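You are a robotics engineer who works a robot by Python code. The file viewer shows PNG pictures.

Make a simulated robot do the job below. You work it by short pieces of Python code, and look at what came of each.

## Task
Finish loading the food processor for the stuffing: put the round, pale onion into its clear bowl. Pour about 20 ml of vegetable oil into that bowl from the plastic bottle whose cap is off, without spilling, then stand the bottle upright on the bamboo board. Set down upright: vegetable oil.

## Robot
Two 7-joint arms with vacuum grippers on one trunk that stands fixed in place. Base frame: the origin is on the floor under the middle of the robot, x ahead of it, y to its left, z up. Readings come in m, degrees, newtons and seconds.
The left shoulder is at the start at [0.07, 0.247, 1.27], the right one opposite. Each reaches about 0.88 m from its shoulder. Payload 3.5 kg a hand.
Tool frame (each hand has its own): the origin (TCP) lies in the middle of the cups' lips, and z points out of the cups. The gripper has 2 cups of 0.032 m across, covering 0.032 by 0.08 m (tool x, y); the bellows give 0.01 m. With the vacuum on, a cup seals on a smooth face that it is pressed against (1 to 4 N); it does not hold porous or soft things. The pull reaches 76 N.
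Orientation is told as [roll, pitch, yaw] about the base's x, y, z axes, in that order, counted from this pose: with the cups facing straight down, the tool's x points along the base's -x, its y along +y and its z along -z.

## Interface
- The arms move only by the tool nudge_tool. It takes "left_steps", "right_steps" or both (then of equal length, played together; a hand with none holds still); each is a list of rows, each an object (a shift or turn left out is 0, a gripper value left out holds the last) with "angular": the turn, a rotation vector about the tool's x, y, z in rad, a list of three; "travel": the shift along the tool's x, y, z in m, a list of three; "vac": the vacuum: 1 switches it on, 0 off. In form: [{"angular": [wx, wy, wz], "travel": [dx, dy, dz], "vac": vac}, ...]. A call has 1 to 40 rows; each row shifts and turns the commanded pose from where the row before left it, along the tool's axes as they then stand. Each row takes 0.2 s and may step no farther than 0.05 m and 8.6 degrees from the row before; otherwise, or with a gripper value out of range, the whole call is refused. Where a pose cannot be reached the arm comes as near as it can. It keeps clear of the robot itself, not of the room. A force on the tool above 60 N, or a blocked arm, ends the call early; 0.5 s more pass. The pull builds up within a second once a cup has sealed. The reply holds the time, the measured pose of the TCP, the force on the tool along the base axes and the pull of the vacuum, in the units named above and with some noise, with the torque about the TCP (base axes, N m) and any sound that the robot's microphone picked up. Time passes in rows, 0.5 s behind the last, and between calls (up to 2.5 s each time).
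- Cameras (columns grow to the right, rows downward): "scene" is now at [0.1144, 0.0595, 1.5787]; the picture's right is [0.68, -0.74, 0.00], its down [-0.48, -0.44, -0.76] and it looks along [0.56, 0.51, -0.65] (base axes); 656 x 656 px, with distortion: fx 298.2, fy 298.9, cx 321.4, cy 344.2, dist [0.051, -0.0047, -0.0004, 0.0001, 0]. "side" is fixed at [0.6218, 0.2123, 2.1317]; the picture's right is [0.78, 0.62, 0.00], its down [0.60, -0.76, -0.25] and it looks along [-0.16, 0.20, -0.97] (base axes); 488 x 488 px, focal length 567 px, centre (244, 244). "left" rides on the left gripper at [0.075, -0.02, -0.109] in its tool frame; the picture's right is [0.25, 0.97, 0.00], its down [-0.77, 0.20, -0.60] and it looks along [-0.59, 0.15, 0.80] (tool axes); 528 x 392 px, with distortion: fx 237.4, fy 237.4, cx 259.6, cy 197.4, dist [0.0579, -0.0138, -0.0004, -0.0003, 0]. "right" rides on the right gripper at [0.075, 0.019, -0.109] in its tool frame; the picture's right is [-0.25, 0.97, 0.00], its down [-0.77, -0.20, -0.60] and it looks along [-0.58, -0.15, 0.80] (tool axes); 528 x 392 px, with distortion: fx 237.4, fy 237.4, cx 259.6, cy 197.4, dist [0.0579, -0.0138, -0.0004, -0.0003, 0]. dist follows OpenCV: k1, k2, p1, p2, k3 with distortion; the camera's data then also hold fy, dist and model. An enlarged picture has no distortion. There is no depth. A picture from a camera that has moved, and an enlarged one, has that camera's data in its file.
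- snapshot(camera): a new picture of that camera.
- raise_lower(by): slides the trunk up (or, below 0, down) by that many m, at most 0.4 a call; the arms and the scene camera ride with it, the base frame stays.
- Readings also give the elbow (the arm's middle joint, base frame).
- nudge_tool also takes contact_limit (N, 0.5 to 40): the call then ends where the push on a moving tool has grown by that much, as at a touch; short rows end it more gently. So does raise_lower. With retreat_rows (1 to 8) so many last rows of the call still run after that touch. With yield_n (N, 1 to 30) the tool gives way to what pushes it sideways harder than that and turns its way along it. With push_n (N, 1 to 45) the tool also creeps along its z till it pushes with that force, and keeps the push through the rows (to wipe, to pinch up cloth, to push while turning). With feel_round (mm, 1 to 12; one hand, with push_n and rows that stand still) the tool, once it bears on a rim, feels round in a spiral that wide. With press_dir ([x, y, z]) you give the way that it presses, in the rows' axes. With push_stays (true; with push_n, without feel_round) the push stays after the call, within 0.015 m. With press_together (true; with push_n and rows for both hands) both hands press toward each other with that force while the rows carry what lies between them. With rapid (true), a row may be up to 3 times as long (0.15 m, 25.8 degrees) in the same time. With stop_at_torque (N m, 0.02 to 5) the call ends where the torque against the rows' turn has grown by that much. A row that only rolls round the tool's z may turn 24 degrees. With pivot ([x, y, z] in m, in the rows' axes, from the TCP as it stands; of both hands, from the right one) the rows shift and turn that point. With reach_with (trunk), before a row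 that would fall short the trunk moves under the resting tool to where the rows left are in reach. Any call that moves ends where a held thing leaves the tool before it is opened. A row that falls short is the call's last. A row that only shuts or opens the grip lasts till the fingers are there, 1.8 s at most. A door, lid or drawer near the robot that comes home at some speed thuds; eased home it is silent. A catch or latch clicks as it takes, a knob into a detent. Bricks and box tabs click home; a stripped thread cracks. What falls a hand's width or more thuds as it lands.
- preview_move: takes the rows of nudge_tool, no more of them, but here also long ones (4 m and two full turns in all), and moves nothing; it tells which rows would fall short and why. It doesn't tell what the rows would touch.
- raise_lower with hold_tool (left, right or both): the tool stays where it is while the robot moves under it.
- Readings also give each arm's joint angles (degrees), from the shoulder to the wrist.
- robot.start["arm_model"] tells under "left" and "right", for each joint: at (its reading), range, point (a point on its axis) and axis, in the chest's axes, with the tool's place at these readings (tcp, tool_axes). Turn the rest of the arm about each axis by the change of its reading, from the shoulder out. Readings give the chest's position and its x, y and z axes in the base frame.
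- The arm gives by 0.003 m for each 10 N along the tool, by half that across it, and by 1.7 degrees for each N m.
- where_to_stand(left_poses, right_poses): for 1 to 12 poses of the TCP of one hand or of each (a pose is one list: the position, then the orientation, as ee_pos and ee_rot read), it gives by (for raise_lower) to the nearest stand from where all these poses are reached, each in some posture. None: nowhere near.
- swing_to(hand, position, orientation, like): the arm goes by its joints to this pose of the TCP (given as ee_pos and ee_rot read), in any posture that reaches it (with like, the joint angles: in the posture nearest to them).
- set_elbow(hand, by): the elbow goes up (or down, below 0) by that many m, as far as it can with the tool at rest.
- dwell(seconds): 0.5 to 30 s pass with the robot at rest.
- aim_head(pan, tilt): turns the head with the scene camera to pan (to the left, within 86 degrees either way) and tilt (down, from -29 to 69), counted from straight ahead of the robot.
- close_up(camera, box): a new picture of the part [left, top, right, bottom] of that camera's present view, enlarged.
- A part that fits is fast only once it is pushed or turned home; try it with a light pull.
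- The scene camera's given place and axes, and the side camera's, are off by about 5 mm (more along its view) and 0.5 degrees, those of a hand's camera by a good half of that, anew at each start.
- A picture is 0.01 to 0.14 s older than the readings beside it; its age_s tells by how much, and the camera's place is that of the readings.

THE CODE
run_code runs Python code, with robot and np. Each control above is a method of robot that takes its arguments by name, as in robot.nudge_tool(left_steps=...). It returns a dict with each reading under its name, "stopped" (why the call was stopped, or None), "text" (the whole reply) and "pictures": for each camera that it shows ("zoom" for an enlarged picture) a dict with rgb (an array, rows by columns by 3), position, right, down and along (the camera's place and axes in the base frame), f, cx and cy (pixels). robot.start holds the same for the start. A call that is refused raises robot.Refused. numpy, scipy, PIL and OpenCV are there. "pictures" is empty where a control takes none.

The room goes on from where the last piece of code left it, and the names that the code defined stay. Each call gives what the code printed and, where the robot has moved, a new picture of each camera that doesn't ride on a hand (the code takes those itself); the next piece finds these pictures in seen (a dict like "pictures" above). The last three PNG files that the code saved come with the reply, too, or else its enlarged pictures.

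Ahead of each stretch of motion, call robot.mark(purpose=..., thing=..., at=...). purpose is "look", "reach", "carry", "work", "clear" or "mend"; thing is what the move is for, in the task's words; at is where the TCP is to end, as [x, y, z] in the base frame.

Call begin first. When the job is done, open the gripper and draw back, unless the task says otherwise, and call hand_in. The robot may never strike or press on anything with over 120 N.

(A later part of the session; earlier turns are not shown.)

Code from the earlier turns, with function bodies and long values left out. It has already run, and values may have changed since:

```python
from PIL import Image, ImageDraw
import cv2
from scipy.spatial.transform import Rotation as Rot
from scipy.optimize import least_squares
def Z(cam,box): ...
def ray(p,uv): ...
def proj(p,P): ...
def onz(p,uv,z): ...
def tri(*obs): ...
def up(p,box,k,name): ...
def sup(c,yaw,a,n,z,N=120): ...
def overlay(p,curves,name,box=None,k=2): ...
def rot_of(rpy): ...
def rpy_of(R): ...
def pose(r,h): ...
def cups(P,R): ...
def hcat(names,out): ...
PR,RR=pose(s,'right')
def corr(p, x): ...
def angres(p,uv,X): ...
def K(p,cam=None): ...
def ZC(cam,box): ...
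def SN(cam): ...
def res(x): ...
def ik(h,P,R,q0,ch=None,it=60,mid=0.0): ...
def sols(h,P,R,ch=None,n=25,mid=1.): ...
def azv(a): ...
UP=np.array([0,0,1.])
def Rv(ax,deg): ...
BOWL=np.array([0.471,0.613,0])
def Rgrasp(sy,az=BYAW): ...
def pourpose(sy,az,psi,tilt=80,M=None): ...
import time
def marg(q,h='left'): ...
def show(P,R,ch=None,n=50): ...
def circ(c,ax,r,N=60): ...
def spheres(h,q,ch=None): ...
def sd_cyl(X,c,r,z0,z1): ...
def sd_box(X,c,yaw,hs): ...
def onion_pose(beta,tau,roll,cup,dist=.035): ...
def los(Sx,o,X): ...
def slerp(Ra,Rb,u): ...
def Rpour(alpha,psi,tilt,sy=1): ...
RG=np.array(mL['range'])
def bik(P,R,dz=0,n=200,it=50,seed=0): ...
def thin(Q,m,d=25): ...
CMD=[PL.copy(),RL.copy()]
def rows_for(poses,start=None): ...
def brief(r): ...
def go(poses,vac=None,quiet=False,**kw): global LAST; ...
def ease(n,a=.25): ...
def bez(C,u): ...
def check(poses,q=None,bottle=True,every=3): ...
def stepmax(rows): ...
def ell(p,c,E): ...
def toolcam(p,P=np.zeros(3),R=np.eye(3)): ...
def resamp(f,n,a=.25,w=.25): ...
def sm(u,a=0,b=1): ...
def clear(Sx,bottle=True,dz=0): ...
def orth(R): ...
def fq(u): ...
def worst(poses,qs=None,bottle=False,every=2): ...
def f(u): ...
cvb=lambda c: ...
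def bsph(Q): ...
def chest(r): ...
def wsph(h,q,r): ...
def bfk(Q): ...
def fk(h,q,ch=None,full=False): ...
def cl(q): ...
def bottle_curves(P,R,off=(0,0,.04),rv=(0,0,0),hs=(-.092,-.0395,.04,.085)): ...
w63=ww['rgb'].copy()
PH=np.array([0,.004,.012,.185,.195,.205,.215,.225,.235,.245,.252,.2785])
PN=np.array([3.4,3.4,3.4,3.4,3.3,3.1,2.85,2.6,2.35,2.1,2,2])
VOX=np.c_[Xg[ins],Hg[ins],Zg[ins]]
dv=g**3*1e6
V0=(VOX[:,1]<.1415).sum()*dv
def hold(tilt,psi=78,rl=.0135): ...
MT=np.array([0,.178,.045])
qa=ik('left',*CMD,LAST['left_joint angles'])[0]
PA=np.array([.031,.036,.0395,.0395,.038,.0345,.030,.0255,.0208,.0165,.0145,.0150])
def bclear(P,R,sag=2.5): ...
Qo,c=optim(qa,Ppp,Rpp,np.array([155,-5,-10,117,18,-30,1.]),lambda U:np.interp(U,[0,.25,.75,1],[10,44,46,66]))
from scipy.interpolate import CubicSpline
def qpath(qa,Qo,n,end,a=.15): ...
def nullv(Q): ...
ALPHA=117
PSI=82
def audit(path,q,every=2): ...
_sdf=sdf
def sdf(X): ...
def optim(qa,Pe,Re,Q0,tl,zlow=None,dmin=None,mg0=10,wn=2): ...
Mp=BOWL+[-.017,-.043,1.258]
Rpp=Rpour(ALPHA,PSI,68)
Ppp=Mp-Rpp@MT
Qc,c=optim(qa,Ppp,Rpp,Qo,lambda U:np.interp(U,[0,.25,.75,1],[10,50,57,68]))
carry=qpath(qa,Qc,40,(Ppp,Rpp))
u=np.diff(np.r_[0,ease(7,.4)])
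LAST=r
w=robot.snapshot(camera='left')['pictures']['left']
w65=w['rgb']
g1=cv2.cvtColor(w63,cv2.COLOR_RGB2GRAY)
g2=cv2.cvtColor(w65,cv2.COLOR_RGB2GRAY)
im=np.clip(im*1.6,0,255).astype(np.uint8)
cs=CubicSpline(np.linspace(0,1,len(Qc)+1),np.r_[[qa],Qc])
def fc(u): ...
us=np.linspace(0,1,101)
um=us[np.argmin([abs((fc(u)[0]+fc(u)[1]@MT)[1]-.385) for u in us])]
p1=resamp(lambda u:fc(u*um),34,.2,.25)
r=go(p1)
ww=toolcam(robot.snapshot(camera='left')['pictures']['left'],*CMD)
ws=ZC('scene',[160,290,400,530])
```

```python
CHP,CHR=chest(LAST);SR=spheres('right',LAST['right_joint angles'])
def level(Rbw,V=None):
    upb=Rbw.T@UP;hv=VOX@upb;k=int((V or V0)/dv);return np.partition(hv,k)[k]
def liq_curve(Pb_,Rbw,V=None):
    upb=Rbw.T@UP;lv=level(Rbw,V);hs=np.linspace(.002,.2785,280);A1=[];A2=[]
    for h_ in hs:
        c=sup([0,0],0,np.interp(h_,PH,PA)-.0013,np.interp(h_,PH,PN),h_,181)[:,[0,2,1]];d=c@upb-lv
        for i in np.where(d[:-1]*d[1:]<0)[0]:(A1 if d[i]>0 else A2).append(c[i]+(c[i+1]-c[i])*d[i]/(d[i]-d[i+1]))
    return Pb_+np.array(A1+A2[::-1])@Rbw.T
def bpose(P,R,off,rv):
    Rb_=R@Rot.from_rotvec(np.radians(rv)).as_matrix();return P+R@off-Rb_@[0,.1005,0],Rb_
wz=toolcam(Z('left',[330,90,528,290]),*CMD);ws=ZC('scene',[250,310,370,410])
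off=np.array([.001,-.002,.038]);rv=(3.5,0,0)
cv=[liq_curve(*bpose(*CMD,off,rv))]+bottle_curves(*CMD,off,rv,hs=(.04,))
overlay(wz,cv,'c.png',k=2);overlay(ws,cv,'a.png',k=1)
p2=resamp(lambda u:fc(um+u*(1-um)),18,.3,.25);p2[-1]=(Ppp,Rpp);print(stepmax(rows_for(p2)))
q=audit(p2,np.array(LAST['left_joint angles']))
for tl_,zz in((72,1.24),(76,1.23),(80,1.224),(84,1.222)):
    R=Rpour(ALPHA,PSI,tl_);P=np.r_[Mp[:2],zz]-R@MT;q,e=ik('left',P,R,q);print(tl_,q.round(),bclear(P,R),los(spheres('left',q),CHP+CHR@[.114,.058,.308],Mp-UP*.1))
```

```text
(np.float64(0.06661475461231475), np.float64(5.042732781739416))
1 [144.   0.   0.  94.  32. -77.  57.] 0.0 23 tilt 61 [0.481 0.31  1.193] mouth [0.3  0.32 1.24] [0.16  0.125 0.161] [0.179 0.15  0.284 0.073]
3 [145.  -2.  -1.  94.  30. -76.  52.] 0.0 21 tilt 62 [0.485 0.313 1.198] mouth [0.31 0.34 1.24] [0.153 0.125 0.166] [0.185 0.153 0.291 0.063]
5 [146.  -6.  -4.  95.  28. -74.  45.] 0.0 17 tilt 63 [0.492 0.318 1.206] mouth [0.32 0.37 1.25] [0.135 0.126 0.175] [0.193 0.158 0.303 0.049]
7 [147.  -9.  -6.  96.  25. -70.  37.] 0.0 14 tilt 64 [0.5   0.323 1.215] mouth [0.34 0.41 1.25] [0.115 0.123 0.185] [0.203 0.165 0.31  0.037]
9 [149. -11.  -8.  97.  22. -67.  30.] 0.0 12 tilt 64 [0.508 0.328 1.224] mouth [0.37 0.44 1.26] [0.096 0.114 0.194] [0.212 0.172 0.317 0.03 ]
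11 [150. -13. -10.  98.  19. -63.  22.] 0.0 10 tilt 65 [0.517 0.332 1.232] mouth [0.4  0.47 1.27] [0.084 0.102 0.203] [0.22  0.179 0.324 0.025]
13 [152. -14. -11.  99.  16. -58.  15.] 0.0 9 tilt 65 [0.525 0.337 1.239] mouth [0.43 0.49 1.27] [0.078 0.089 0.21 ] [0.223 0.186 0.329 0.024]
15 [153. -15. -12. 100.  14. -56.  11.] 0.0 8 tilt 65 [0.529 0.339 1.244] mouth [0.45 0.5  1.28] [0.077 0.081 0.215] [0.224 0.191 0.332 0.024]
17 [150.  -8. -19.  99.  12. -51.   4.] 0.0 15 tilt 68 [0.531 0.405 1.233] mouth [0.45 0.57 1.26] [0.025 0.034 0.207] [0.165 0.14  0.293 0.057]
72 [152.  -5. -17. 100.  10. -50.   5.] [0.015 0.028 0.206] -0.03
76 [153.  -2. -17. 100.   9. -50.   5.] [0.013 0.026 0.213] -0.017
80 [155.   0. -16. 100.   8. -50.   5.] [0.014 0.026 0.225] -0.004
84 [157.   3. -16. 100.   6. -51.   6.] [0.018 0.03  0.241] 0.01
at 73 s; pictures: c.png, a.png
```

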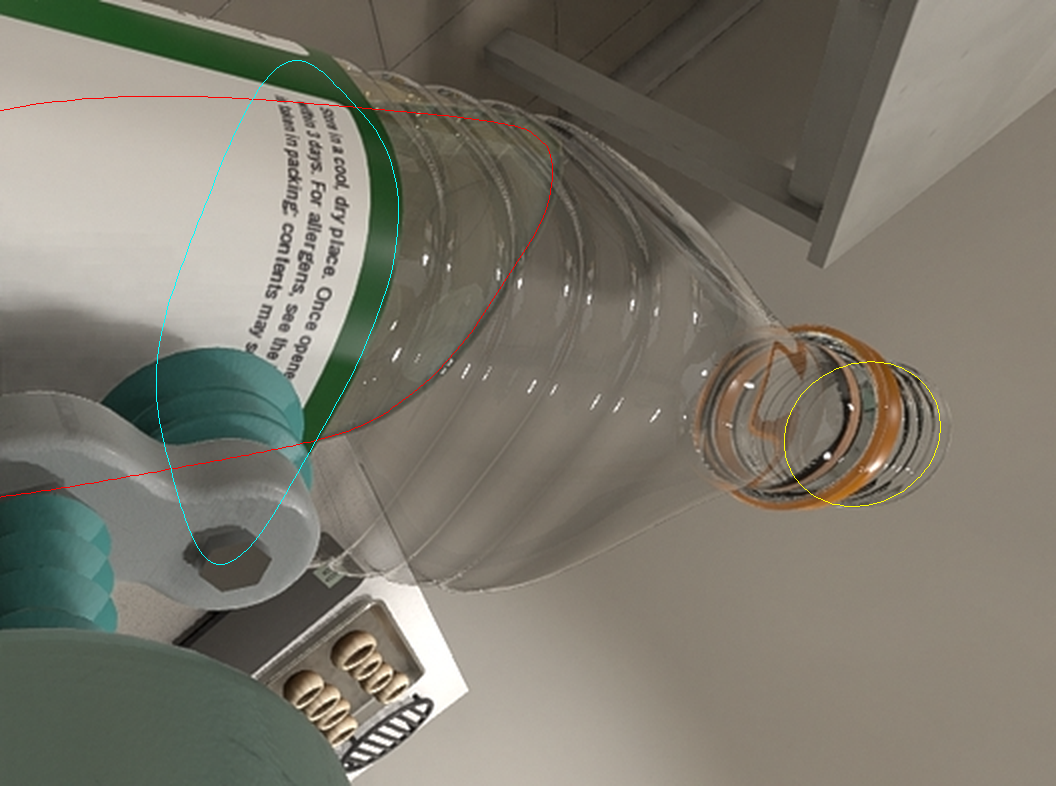

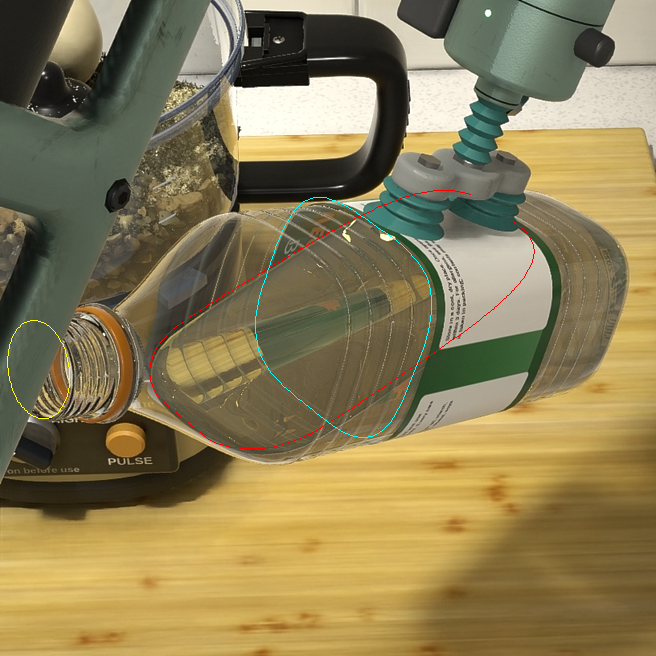

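```python
ALPHA=115;PSI=83;off=np.array([.001,-.002,.038]);rv=np.array([3.2,0,0])
def toolfor(M,tilt):
    Rbw=Rpour(ALPHA,PSI,tilt);R=Rbw@Rot.from_rotvec(np.radians(rv)).as_matrix().T
    return M-Rbw@[0,.178,0]-R@off,R
MXY=BOWL+[-.012,-.045,0]
Pq,Rq=toolfor(MXY+UP*1.243,73)
A_,RA=CMD[0].copy(),CMD[1].copy()
f=lambda u:(A_+(Pq-A_)*[u,u,1-(1-u)**1.3],slerp(RA,Rq,u))
p2=resamp(f,20,.3,.25);print(stepmax(rows_for(p2)))
q=audit(p2,np.array(LAST['left_joint angles']))
for tl_,zz in((78,1.228),(82,1.222),(84,1.222)):
    P,R=toolfor(MXY+UP*zz,tl_);q,e=ik('left',P,R,q);print(tl_,q.round(),bclear(P,R,3.2),los(spheres('left',q),CHP+CHR@[.114,.058,.308],MXY+UP*1.17))
tx=robot.preview_move(left_steps=rows_for(p2))['text'];print(tx)
assert 'every row' in tx and min(bclear(P,R,3.5)[:2].min() for P,R in p2)>.015 and max(np.degrees(np.arccos(R[2,1])) for P,R in p2)<71
robot.mark(purpose='carry',thing='vegetable oil bottle',at=Pq.round(3).tolist())
r=go(p2);print([l for l in r['text'].split('\n') if ':' not in l])
def views():
    wz=toolcam(Z('left',[330,90,528,237]),*CMD);ws=ZC('scene',[225,265,345,385]);wt_=ZC('side',[240,120,380,260])
    cv=[liq_curve(*bpose(*CMD,off,rv))]+bottle_curves(*CMD,off,rv,hs=())+[np.array([MXY+UP*1.2,MXY+UP*1.1])]
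    overlay(wz,cv,'c.png',k=2);overlay(ws,cv,'a.png',k=1);overlay(wt_,cv,'b.png',k=2);return wz,ws,wt_
v0=views()
```

```text
(np.float64(0.005875839175798918), np.float64(4.653854140325457))
1 [142.   5.  -7.  92.  29. -76.  50.] 0.0 28 tilt 61 [0.48  0.372 1.182] mouth [0.3  0.39 1.23] [0.101 0.071 0.15 ] [0.118 0.101 0.245 0.101]
3 [143.   3.  -9.  92.  28. -75.  46.] 0.0 26 tilt 62 [0.484 0.375 1.186] mouth [0.31 0.4  1.23] [0.095 0.071 0.155] [0.123 0.103 0.25  0.093]
5 [143.   0. -10.  93.  25. -73.  40.] 0.0 23 tilt 63 [0.49  0.378 1.193] mouth [0.32 0.43 1.23] [0.082 0.072 0.163] [0.131 0.106 0.258 0.08 ]
7 [145.  -2. -12.  93.  23. -70.  34.] 0.0 21 tilt 65 [0.498 0.382 1.201] mouth [0.34 0.46 1.24] [0.062 0.073 0.172] [0.141 0.112 0.266 0.069]
9 [146.  -4. -14.  94.  20. -67.  27.] 0.0 19 tilt 66 [0.506 0.387 1.208] mouth [0.36 0.49 1.24] [0.044 0.07  0.181] [0.15  0.118 0.274 0.062]
11 [147.  -5. -15.  96.  17. -63.  21.] 0.0 18 tilt 67 [0.513 0.391 1.215] mouth [0.38 0.52 1.24] [0.028 0.063 0.188] [0.159 0.125 0.28  0.058]
13 [148.  -6. -17.  97.  14. -58.  14.] 0.0 17 tilt 69 [0.521 0.395 1.221] mouth [0.41 0.54 1.24] [0.021 0.052 0.195] [0.162 0.132 0.285 0.057]
15 [150.  -7. -18.  98.  12. -54.   8.] 0.0 16 tilt 69 [0.527 0.399 1.225] mouth [0.44 0.56 1.25] [0.019 0.038 0.2  ] [0.163 0.136 0.289 0.059]
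17 [150.  -7. -18.  99.  10. -52.   5.] 0.0 16 tilt 70 [0.531 0.401 1.227] mouth [0.45 0.57 1.25] [0.019 0.031 0.203] [0.163 0.137 0.29  0.061]
19 [150.  -7. -18.  99.  10. -51.   4.] 0.0 16 tilt 70 [0.532 0.402 1.227] mouth [0.46 0.57 1.25] [0.019 0.029 0.203] [0.163 0.137 0.29  0.061]
78 [152.  -4. -17. 100.   8. -50.   4.] [0.013 0.024 0.21 ] -0.023
82 [154.  -1. -17. 100.   7. -51.   5.] [0.013 0.024 0.222] -0.01
84 [155.   1. -17.  99.   6. -51.   5.] [0.016 0.027 0.231] -0.002
every row is in reach
t 77.7 stop None pos [0.5325, 0.4008, 1.2292] rot [20.3, -6.5, 22.9] F [-0.6, 0.3, -6.4] T [-0.09, -0.02, 0.0] pull 75.4 q [150.5, -7.0, -18.3, 99.0, 10.1, -51.3, 3.5] chest [0.0012, 0.0006, 1.2706]
  err mm [ 0.1 -1.2  2. ] deg [-0.09  0.17 -0.05]
[]
at 78 s; pictures: scene, side, c.png, a.png, b.png
```

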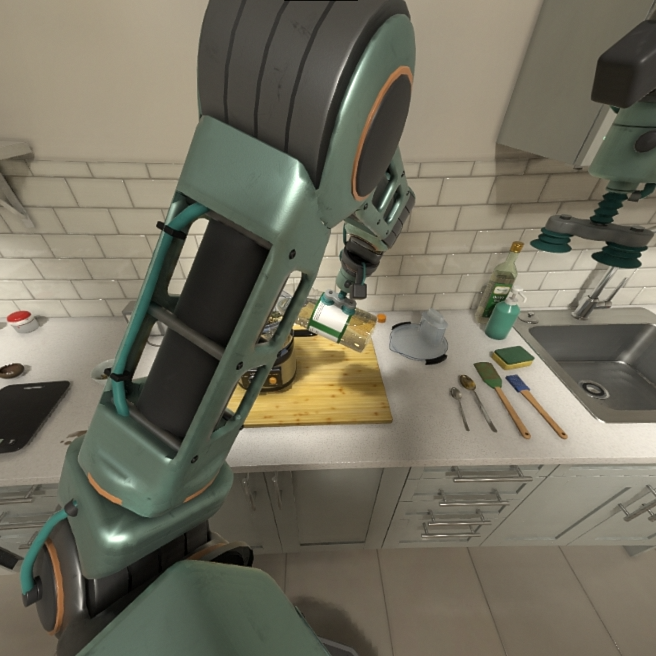

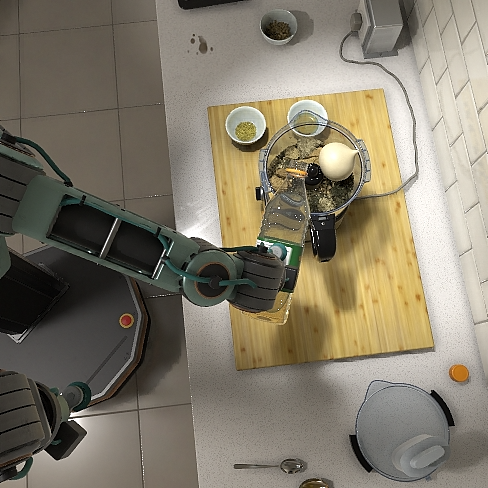

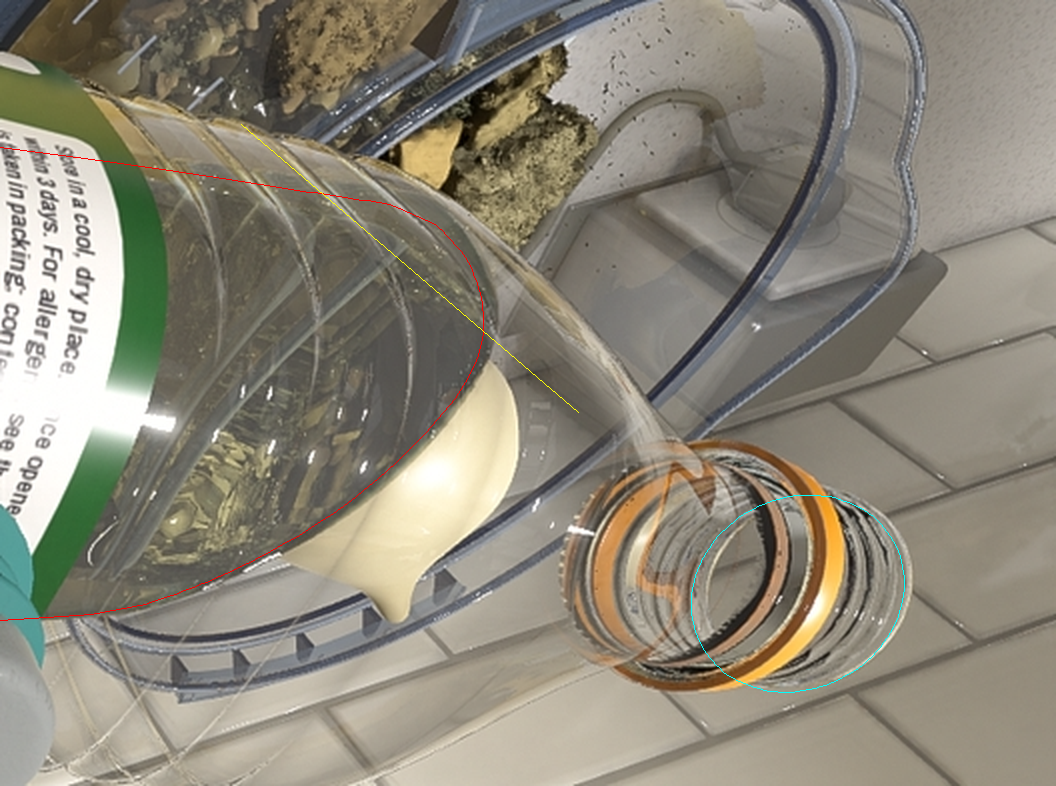

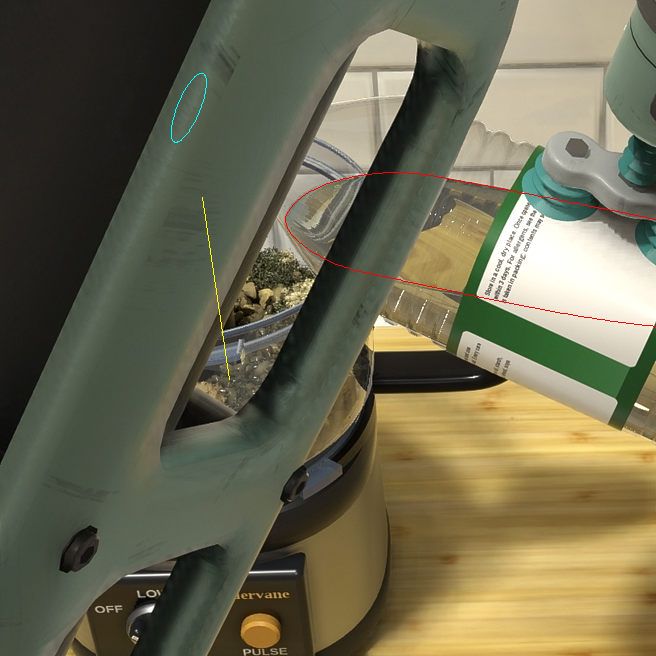

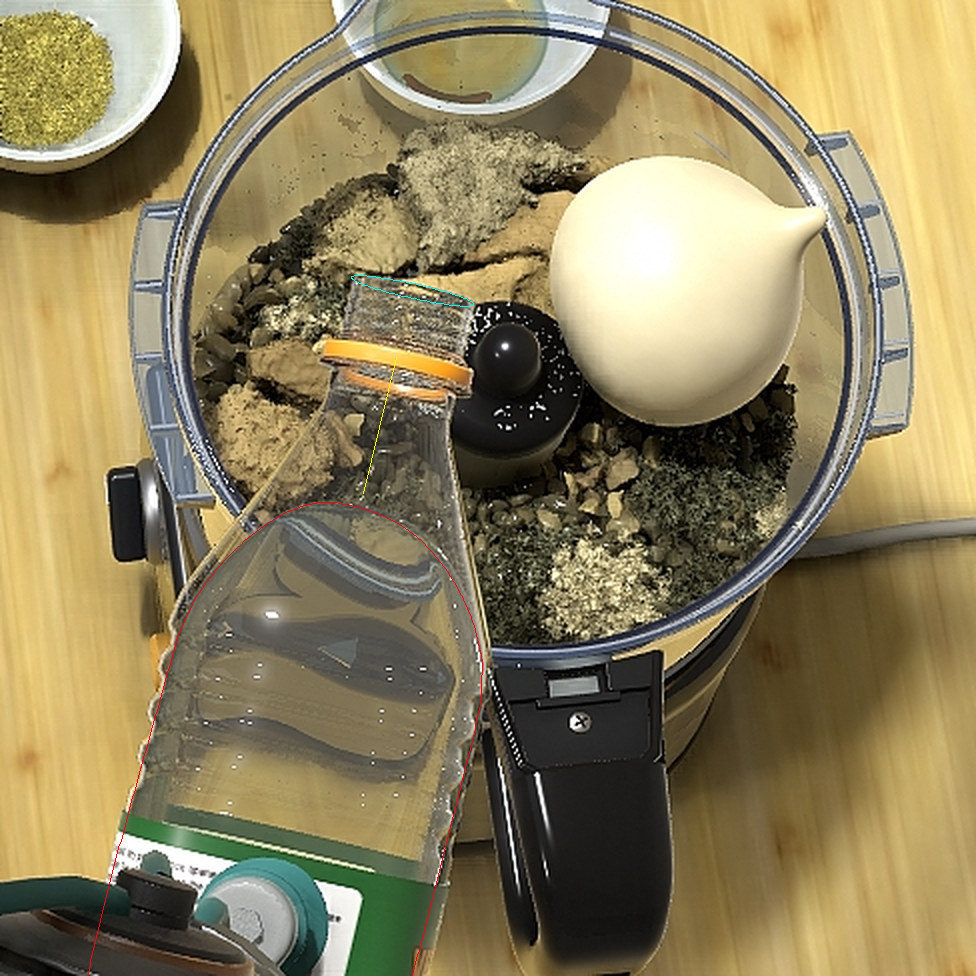

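```python
RB=[425,165,513,231]
def ringpos():
    p=Z('left',RB);hsv=cv2.cvtColor(p['rgb'],cv2.COLOR_RGB2HSV).astype(float)
    m=np.clip((hsv[...,1]-70)/50,0,1)*(hsv[...,0]>7)*(hsv[...,0]<23);return m.astype(np.float32),p
m0,p0=ringpos()
def ringshift(m=None):
    if m is None:m=ringpos()[0]
    (dx,dy),v=cv2.phaseCorrelate(cv2.GaussianBlur(m0,(0,0),1),cv2.GaussianBlur(m,(0,0),1))
    wm=np.array([[1,0,dx],[0,1,dy]],np.float32)
    try:v,wm=cv2.findTransformECC(m0,m,wm,cv2.MOTION_TRANSLATION,(3,50,1e-5),None,9)
    except Exception as e:pass
    return wm[:,2].copy(),round(v,2)
pt=toolcam(p0);piv=np.array([0,0,-.03]);X=np.array([0,.157,.047]);DPX=proj(pt,piv+Rv([1,0,0],1)@(X-piv))[0]-proj(pt,X)[0];print('px/deg',DPX)
def sag(m=None):
    d,v=ringshift(m);return round(float(d@DPX/(DPX@DPX)),3)
print(ringshift())
W0=[]
for i in range(2):
    t0=time.time();r=robot.dwell(seconds=30);LAST=r;brief(r);W0.append(r['left_mean force']);print('  mean',r['left_mean force'],r['right_mean force'],'sag',ringshift(),sag(),'wall',time.time()-t0)
    if sag()>2.5:break
v1=views()
```

```text
px/deg [-21.4296 -14.2263]
(array([-0.0242, -0.0192], dtype=float32), 0.98)
t 107.7 stop None pos [0.5323, 0.4007, 1.2294] rot [20.2, -6.5, 23.0] F [-0.1, 0.0, -7.5] T [-0.09, -0.05, -0.01] pull 75.1 q [150.5, -7.0, -18.3, 99.0, 10.1, -51.3, 3.5] chest [0.001, 0.0007, 1.2706]
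  mean [0.02, 0.01, -6.61] [-0.03, -0.03, 0.01] sag (array([-12.0576,  -9.088 ], dtype=float32), 0.98) 0.587 wall 65.19563174247742
t 137.7 stop None pos [0.5323, 0.4007, 1.2294] rot [20.2, -6.5, 23.0] F [-0.1, 0.0, -6.7] T [-0.11, -0.04, 0.01] pull 75.9 q [150.5, -6.9, -18.3, 99.0, 10.1, -51.3, 3.5] chest [0.001, 0.0007, 1.2706]
  mean [0.02, -0.04, -6.66] [-0.02, 0.05, 0.01] sag (array([-23.7175, -17.8399], dtype=float32), 0.94) 1.149 wall 63.460835456848145
at 138 s; pictures: scene, side, c.png, a.png, b.png
```

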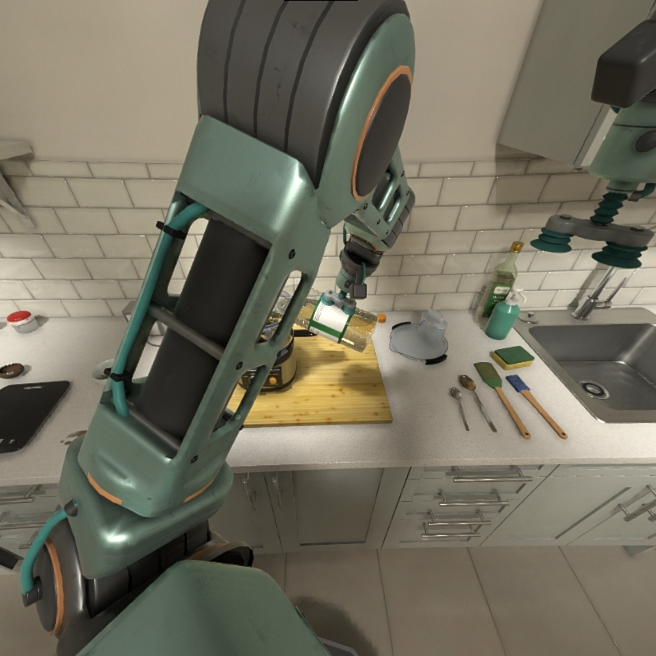

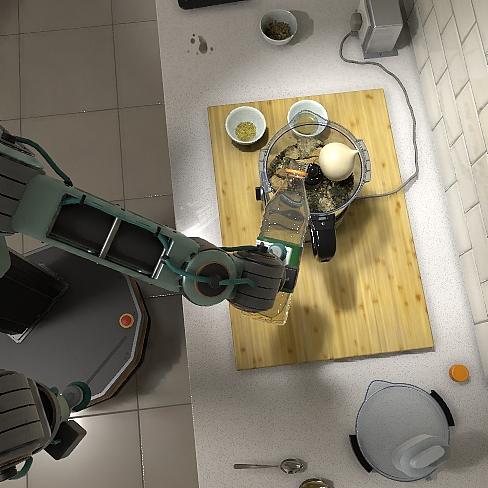

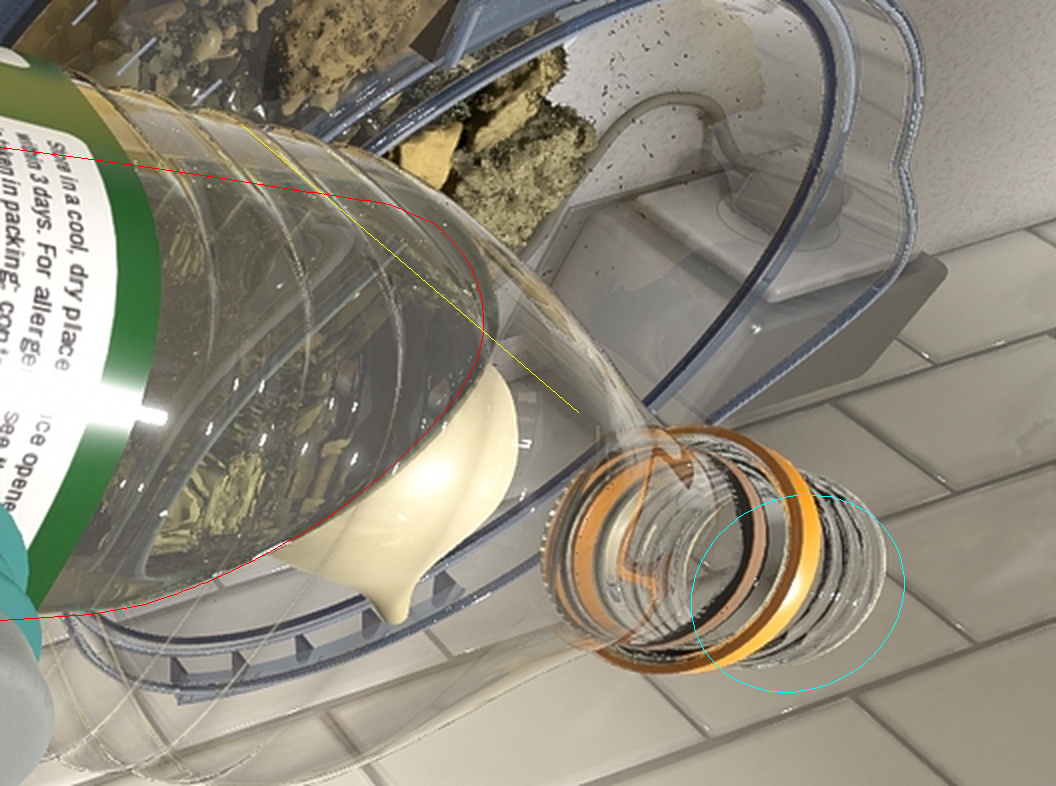

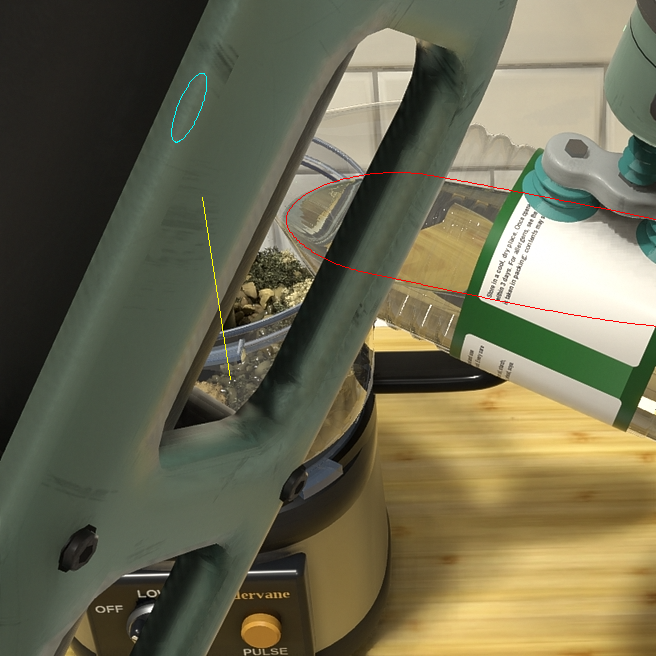

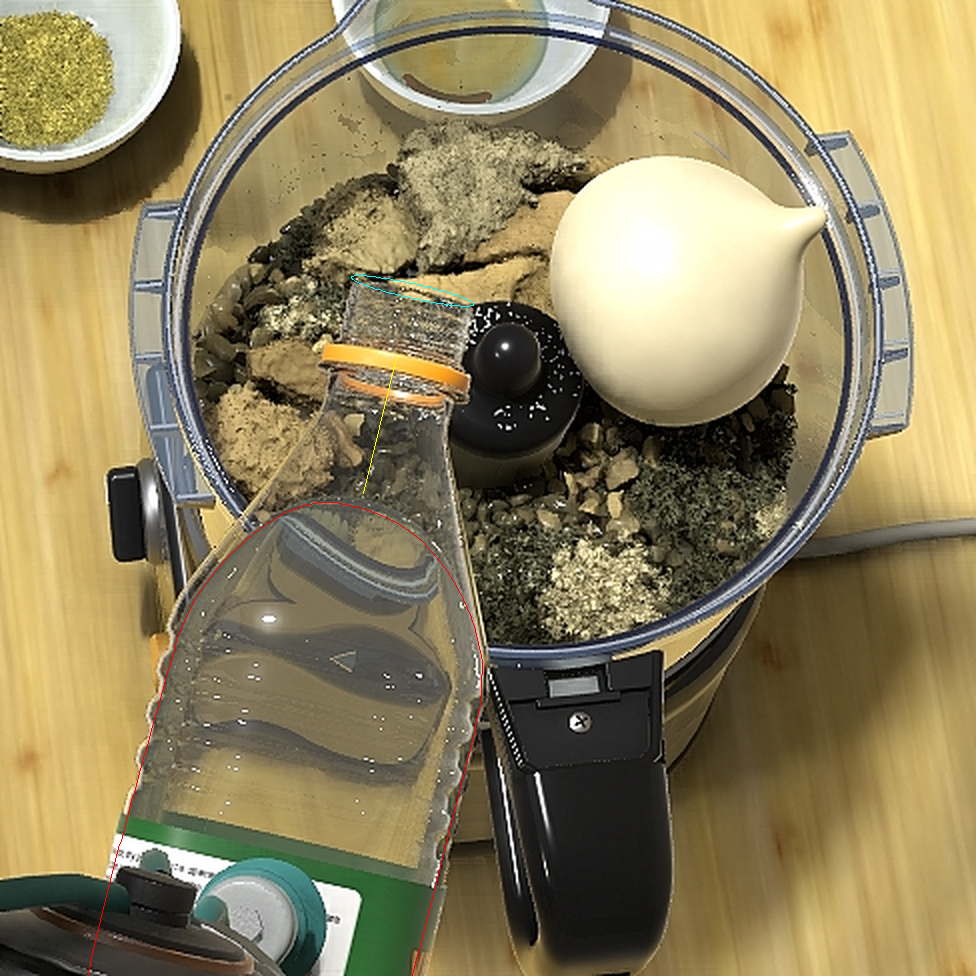

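```python
def setsag(sg):
    global off,rv
    off=np.array([.001,-.0015-.0012*sg,.038]);rv=np.array([3.0+sg,0,0])
def btilt(R=None):
    R=CMD[1] if R is None else R
    return float(np.degrees(np.arccos((R@Rot.from_rotvec(np.radians(rv)).as_matrix())[2,1])))
def mouth():
    Pb_,Rb_=bpose(*CMD,off,rv);return Pb_+Rb_@[0,.2785,0]
setsag(sag());t0_=btilt();M0=mouth();print(t0_,M0)
M1=MXY+UP*1.224
path=[toolfor(M0+(M1-M0)*u,t0_+(80-t0_)*u) for u in ease(12,.35)];print([bclear(P,R,rv[0])[0] for P,R in path])
robot.mark(purpose='work',thing='pour vegetable oil into the bowl',at=toolfor(M1,82.5)[0].round(3).tolist())
r=go(path)
setsag(sag());print('sag',sag(),btilt(),btilt(pose(r,'left')[1]))
v2=views()
```

```text
73.94791688704278 [0.4593 0.5682 1.2399]
[np.float64(0.016), np.float64(0.016), np.float64(0.016), np.float64(0.016), np.float64(0.015), np.float64(0.014), np.float64(0.014), np.float64(0.013), np.float64(0.013), np.float64(0.012), np.float64(0.012), np.float64(0.012)]
t 140.6 stop None pos [0.5323, 0.4002, 1.2299] rot [14.2, -6.9, 23.7] F [0.7, 0.7, -6.8] T [-0.16, -0.01, 0.04] pull 75.6 q [153.0, -2.8, -17.2, 99.7, 8.0, -50.4, 4.4] chest [0.001, 0.0007, 1.2706]
  err mm [-0.2 -1.5 -0.6] deg [-0.02 -0.02 -0.08]
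sag 1.218 80.0605454001028 80.08904341052754
at 141 s; pictures: scene, side, c.png, a.png, b.png
```

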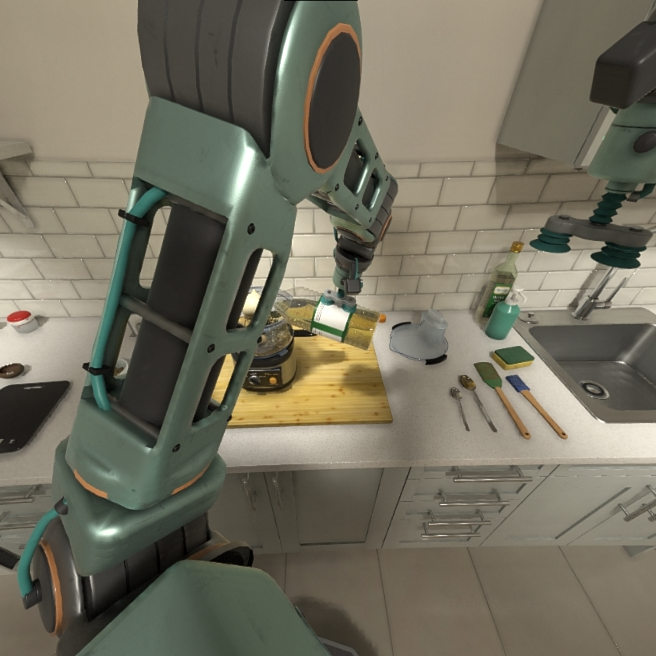

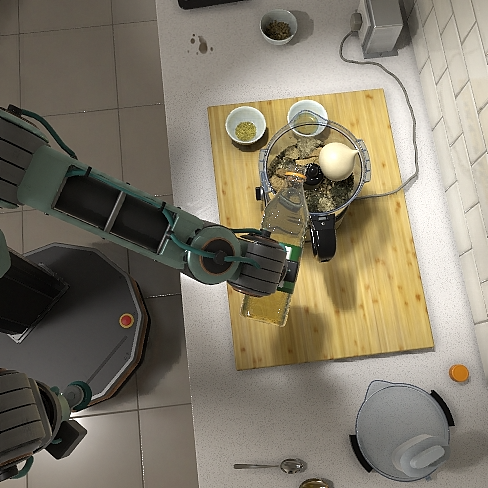

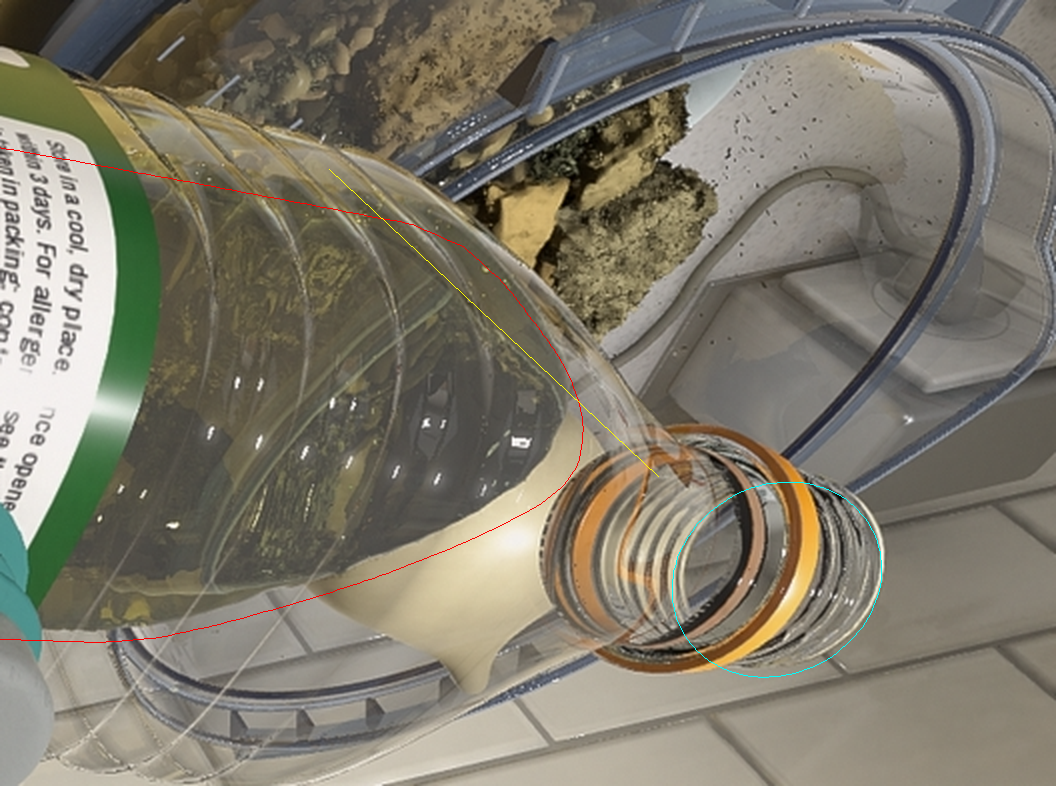

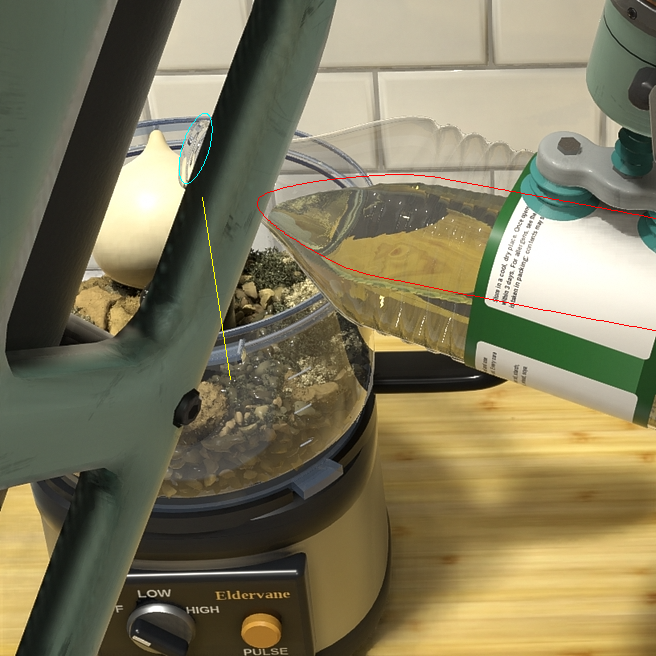

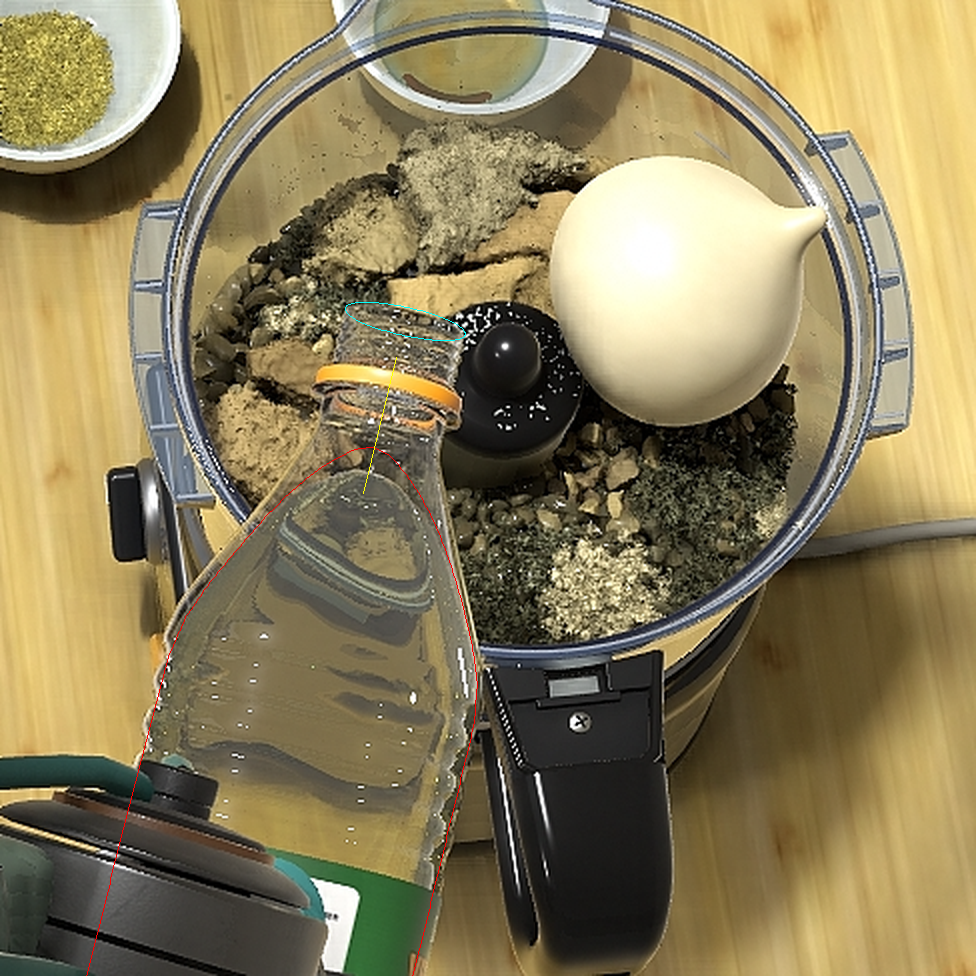

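```python
robot.mark(purpose='look',thing='bottle mouth over the bowl',at=CMD[0].round(3).tolist())
r=robot.aim_head(pan=20,tilt=40.6);LAST=r;brief(r)
sc=SN('scene');c=proj(sc,MXY+UP*1.185)[0];print(c,sc['position'])
SB=[int(c[0]-45),int(c[1]-50),int(c[0]+65),int(c[1]+60)]
setsag(sag());print(sag(),btilt())
ws=ZC('scene',SB);cv=[liq_curve(*bpose(*CMD,off,rv))]+bottle_curves(*CMD,off,rv,hs=())+[np.array([MXY+UP*1.2,MXY+UP*1.1])]
overlay(ws,cv,'a.png',k=2)
TB=[252,140,334,222];wt_=ZC('side',TB);overlay(wt_,cv,'b.png',k=2)
```

```text
t 142.1 stop None pos [0.5323, 0.4005, 1.2298] rot [14.2, -6.9, 23.7] F [0.4, -0.1, -6.7] T [-0.12, 0.0, -0.03] pull 74.7 q [153.0, -2.8, -17.2, 99.7, 8.0, -50.4, 4.4] chest [0.001, 0.0008, 1.2706]
[133.0121 333.9191] [0.1312 0.0294 1.5779]
1.253 80.09032188843396
at 142 s; pictures: scene, side, a.png, b.png
```

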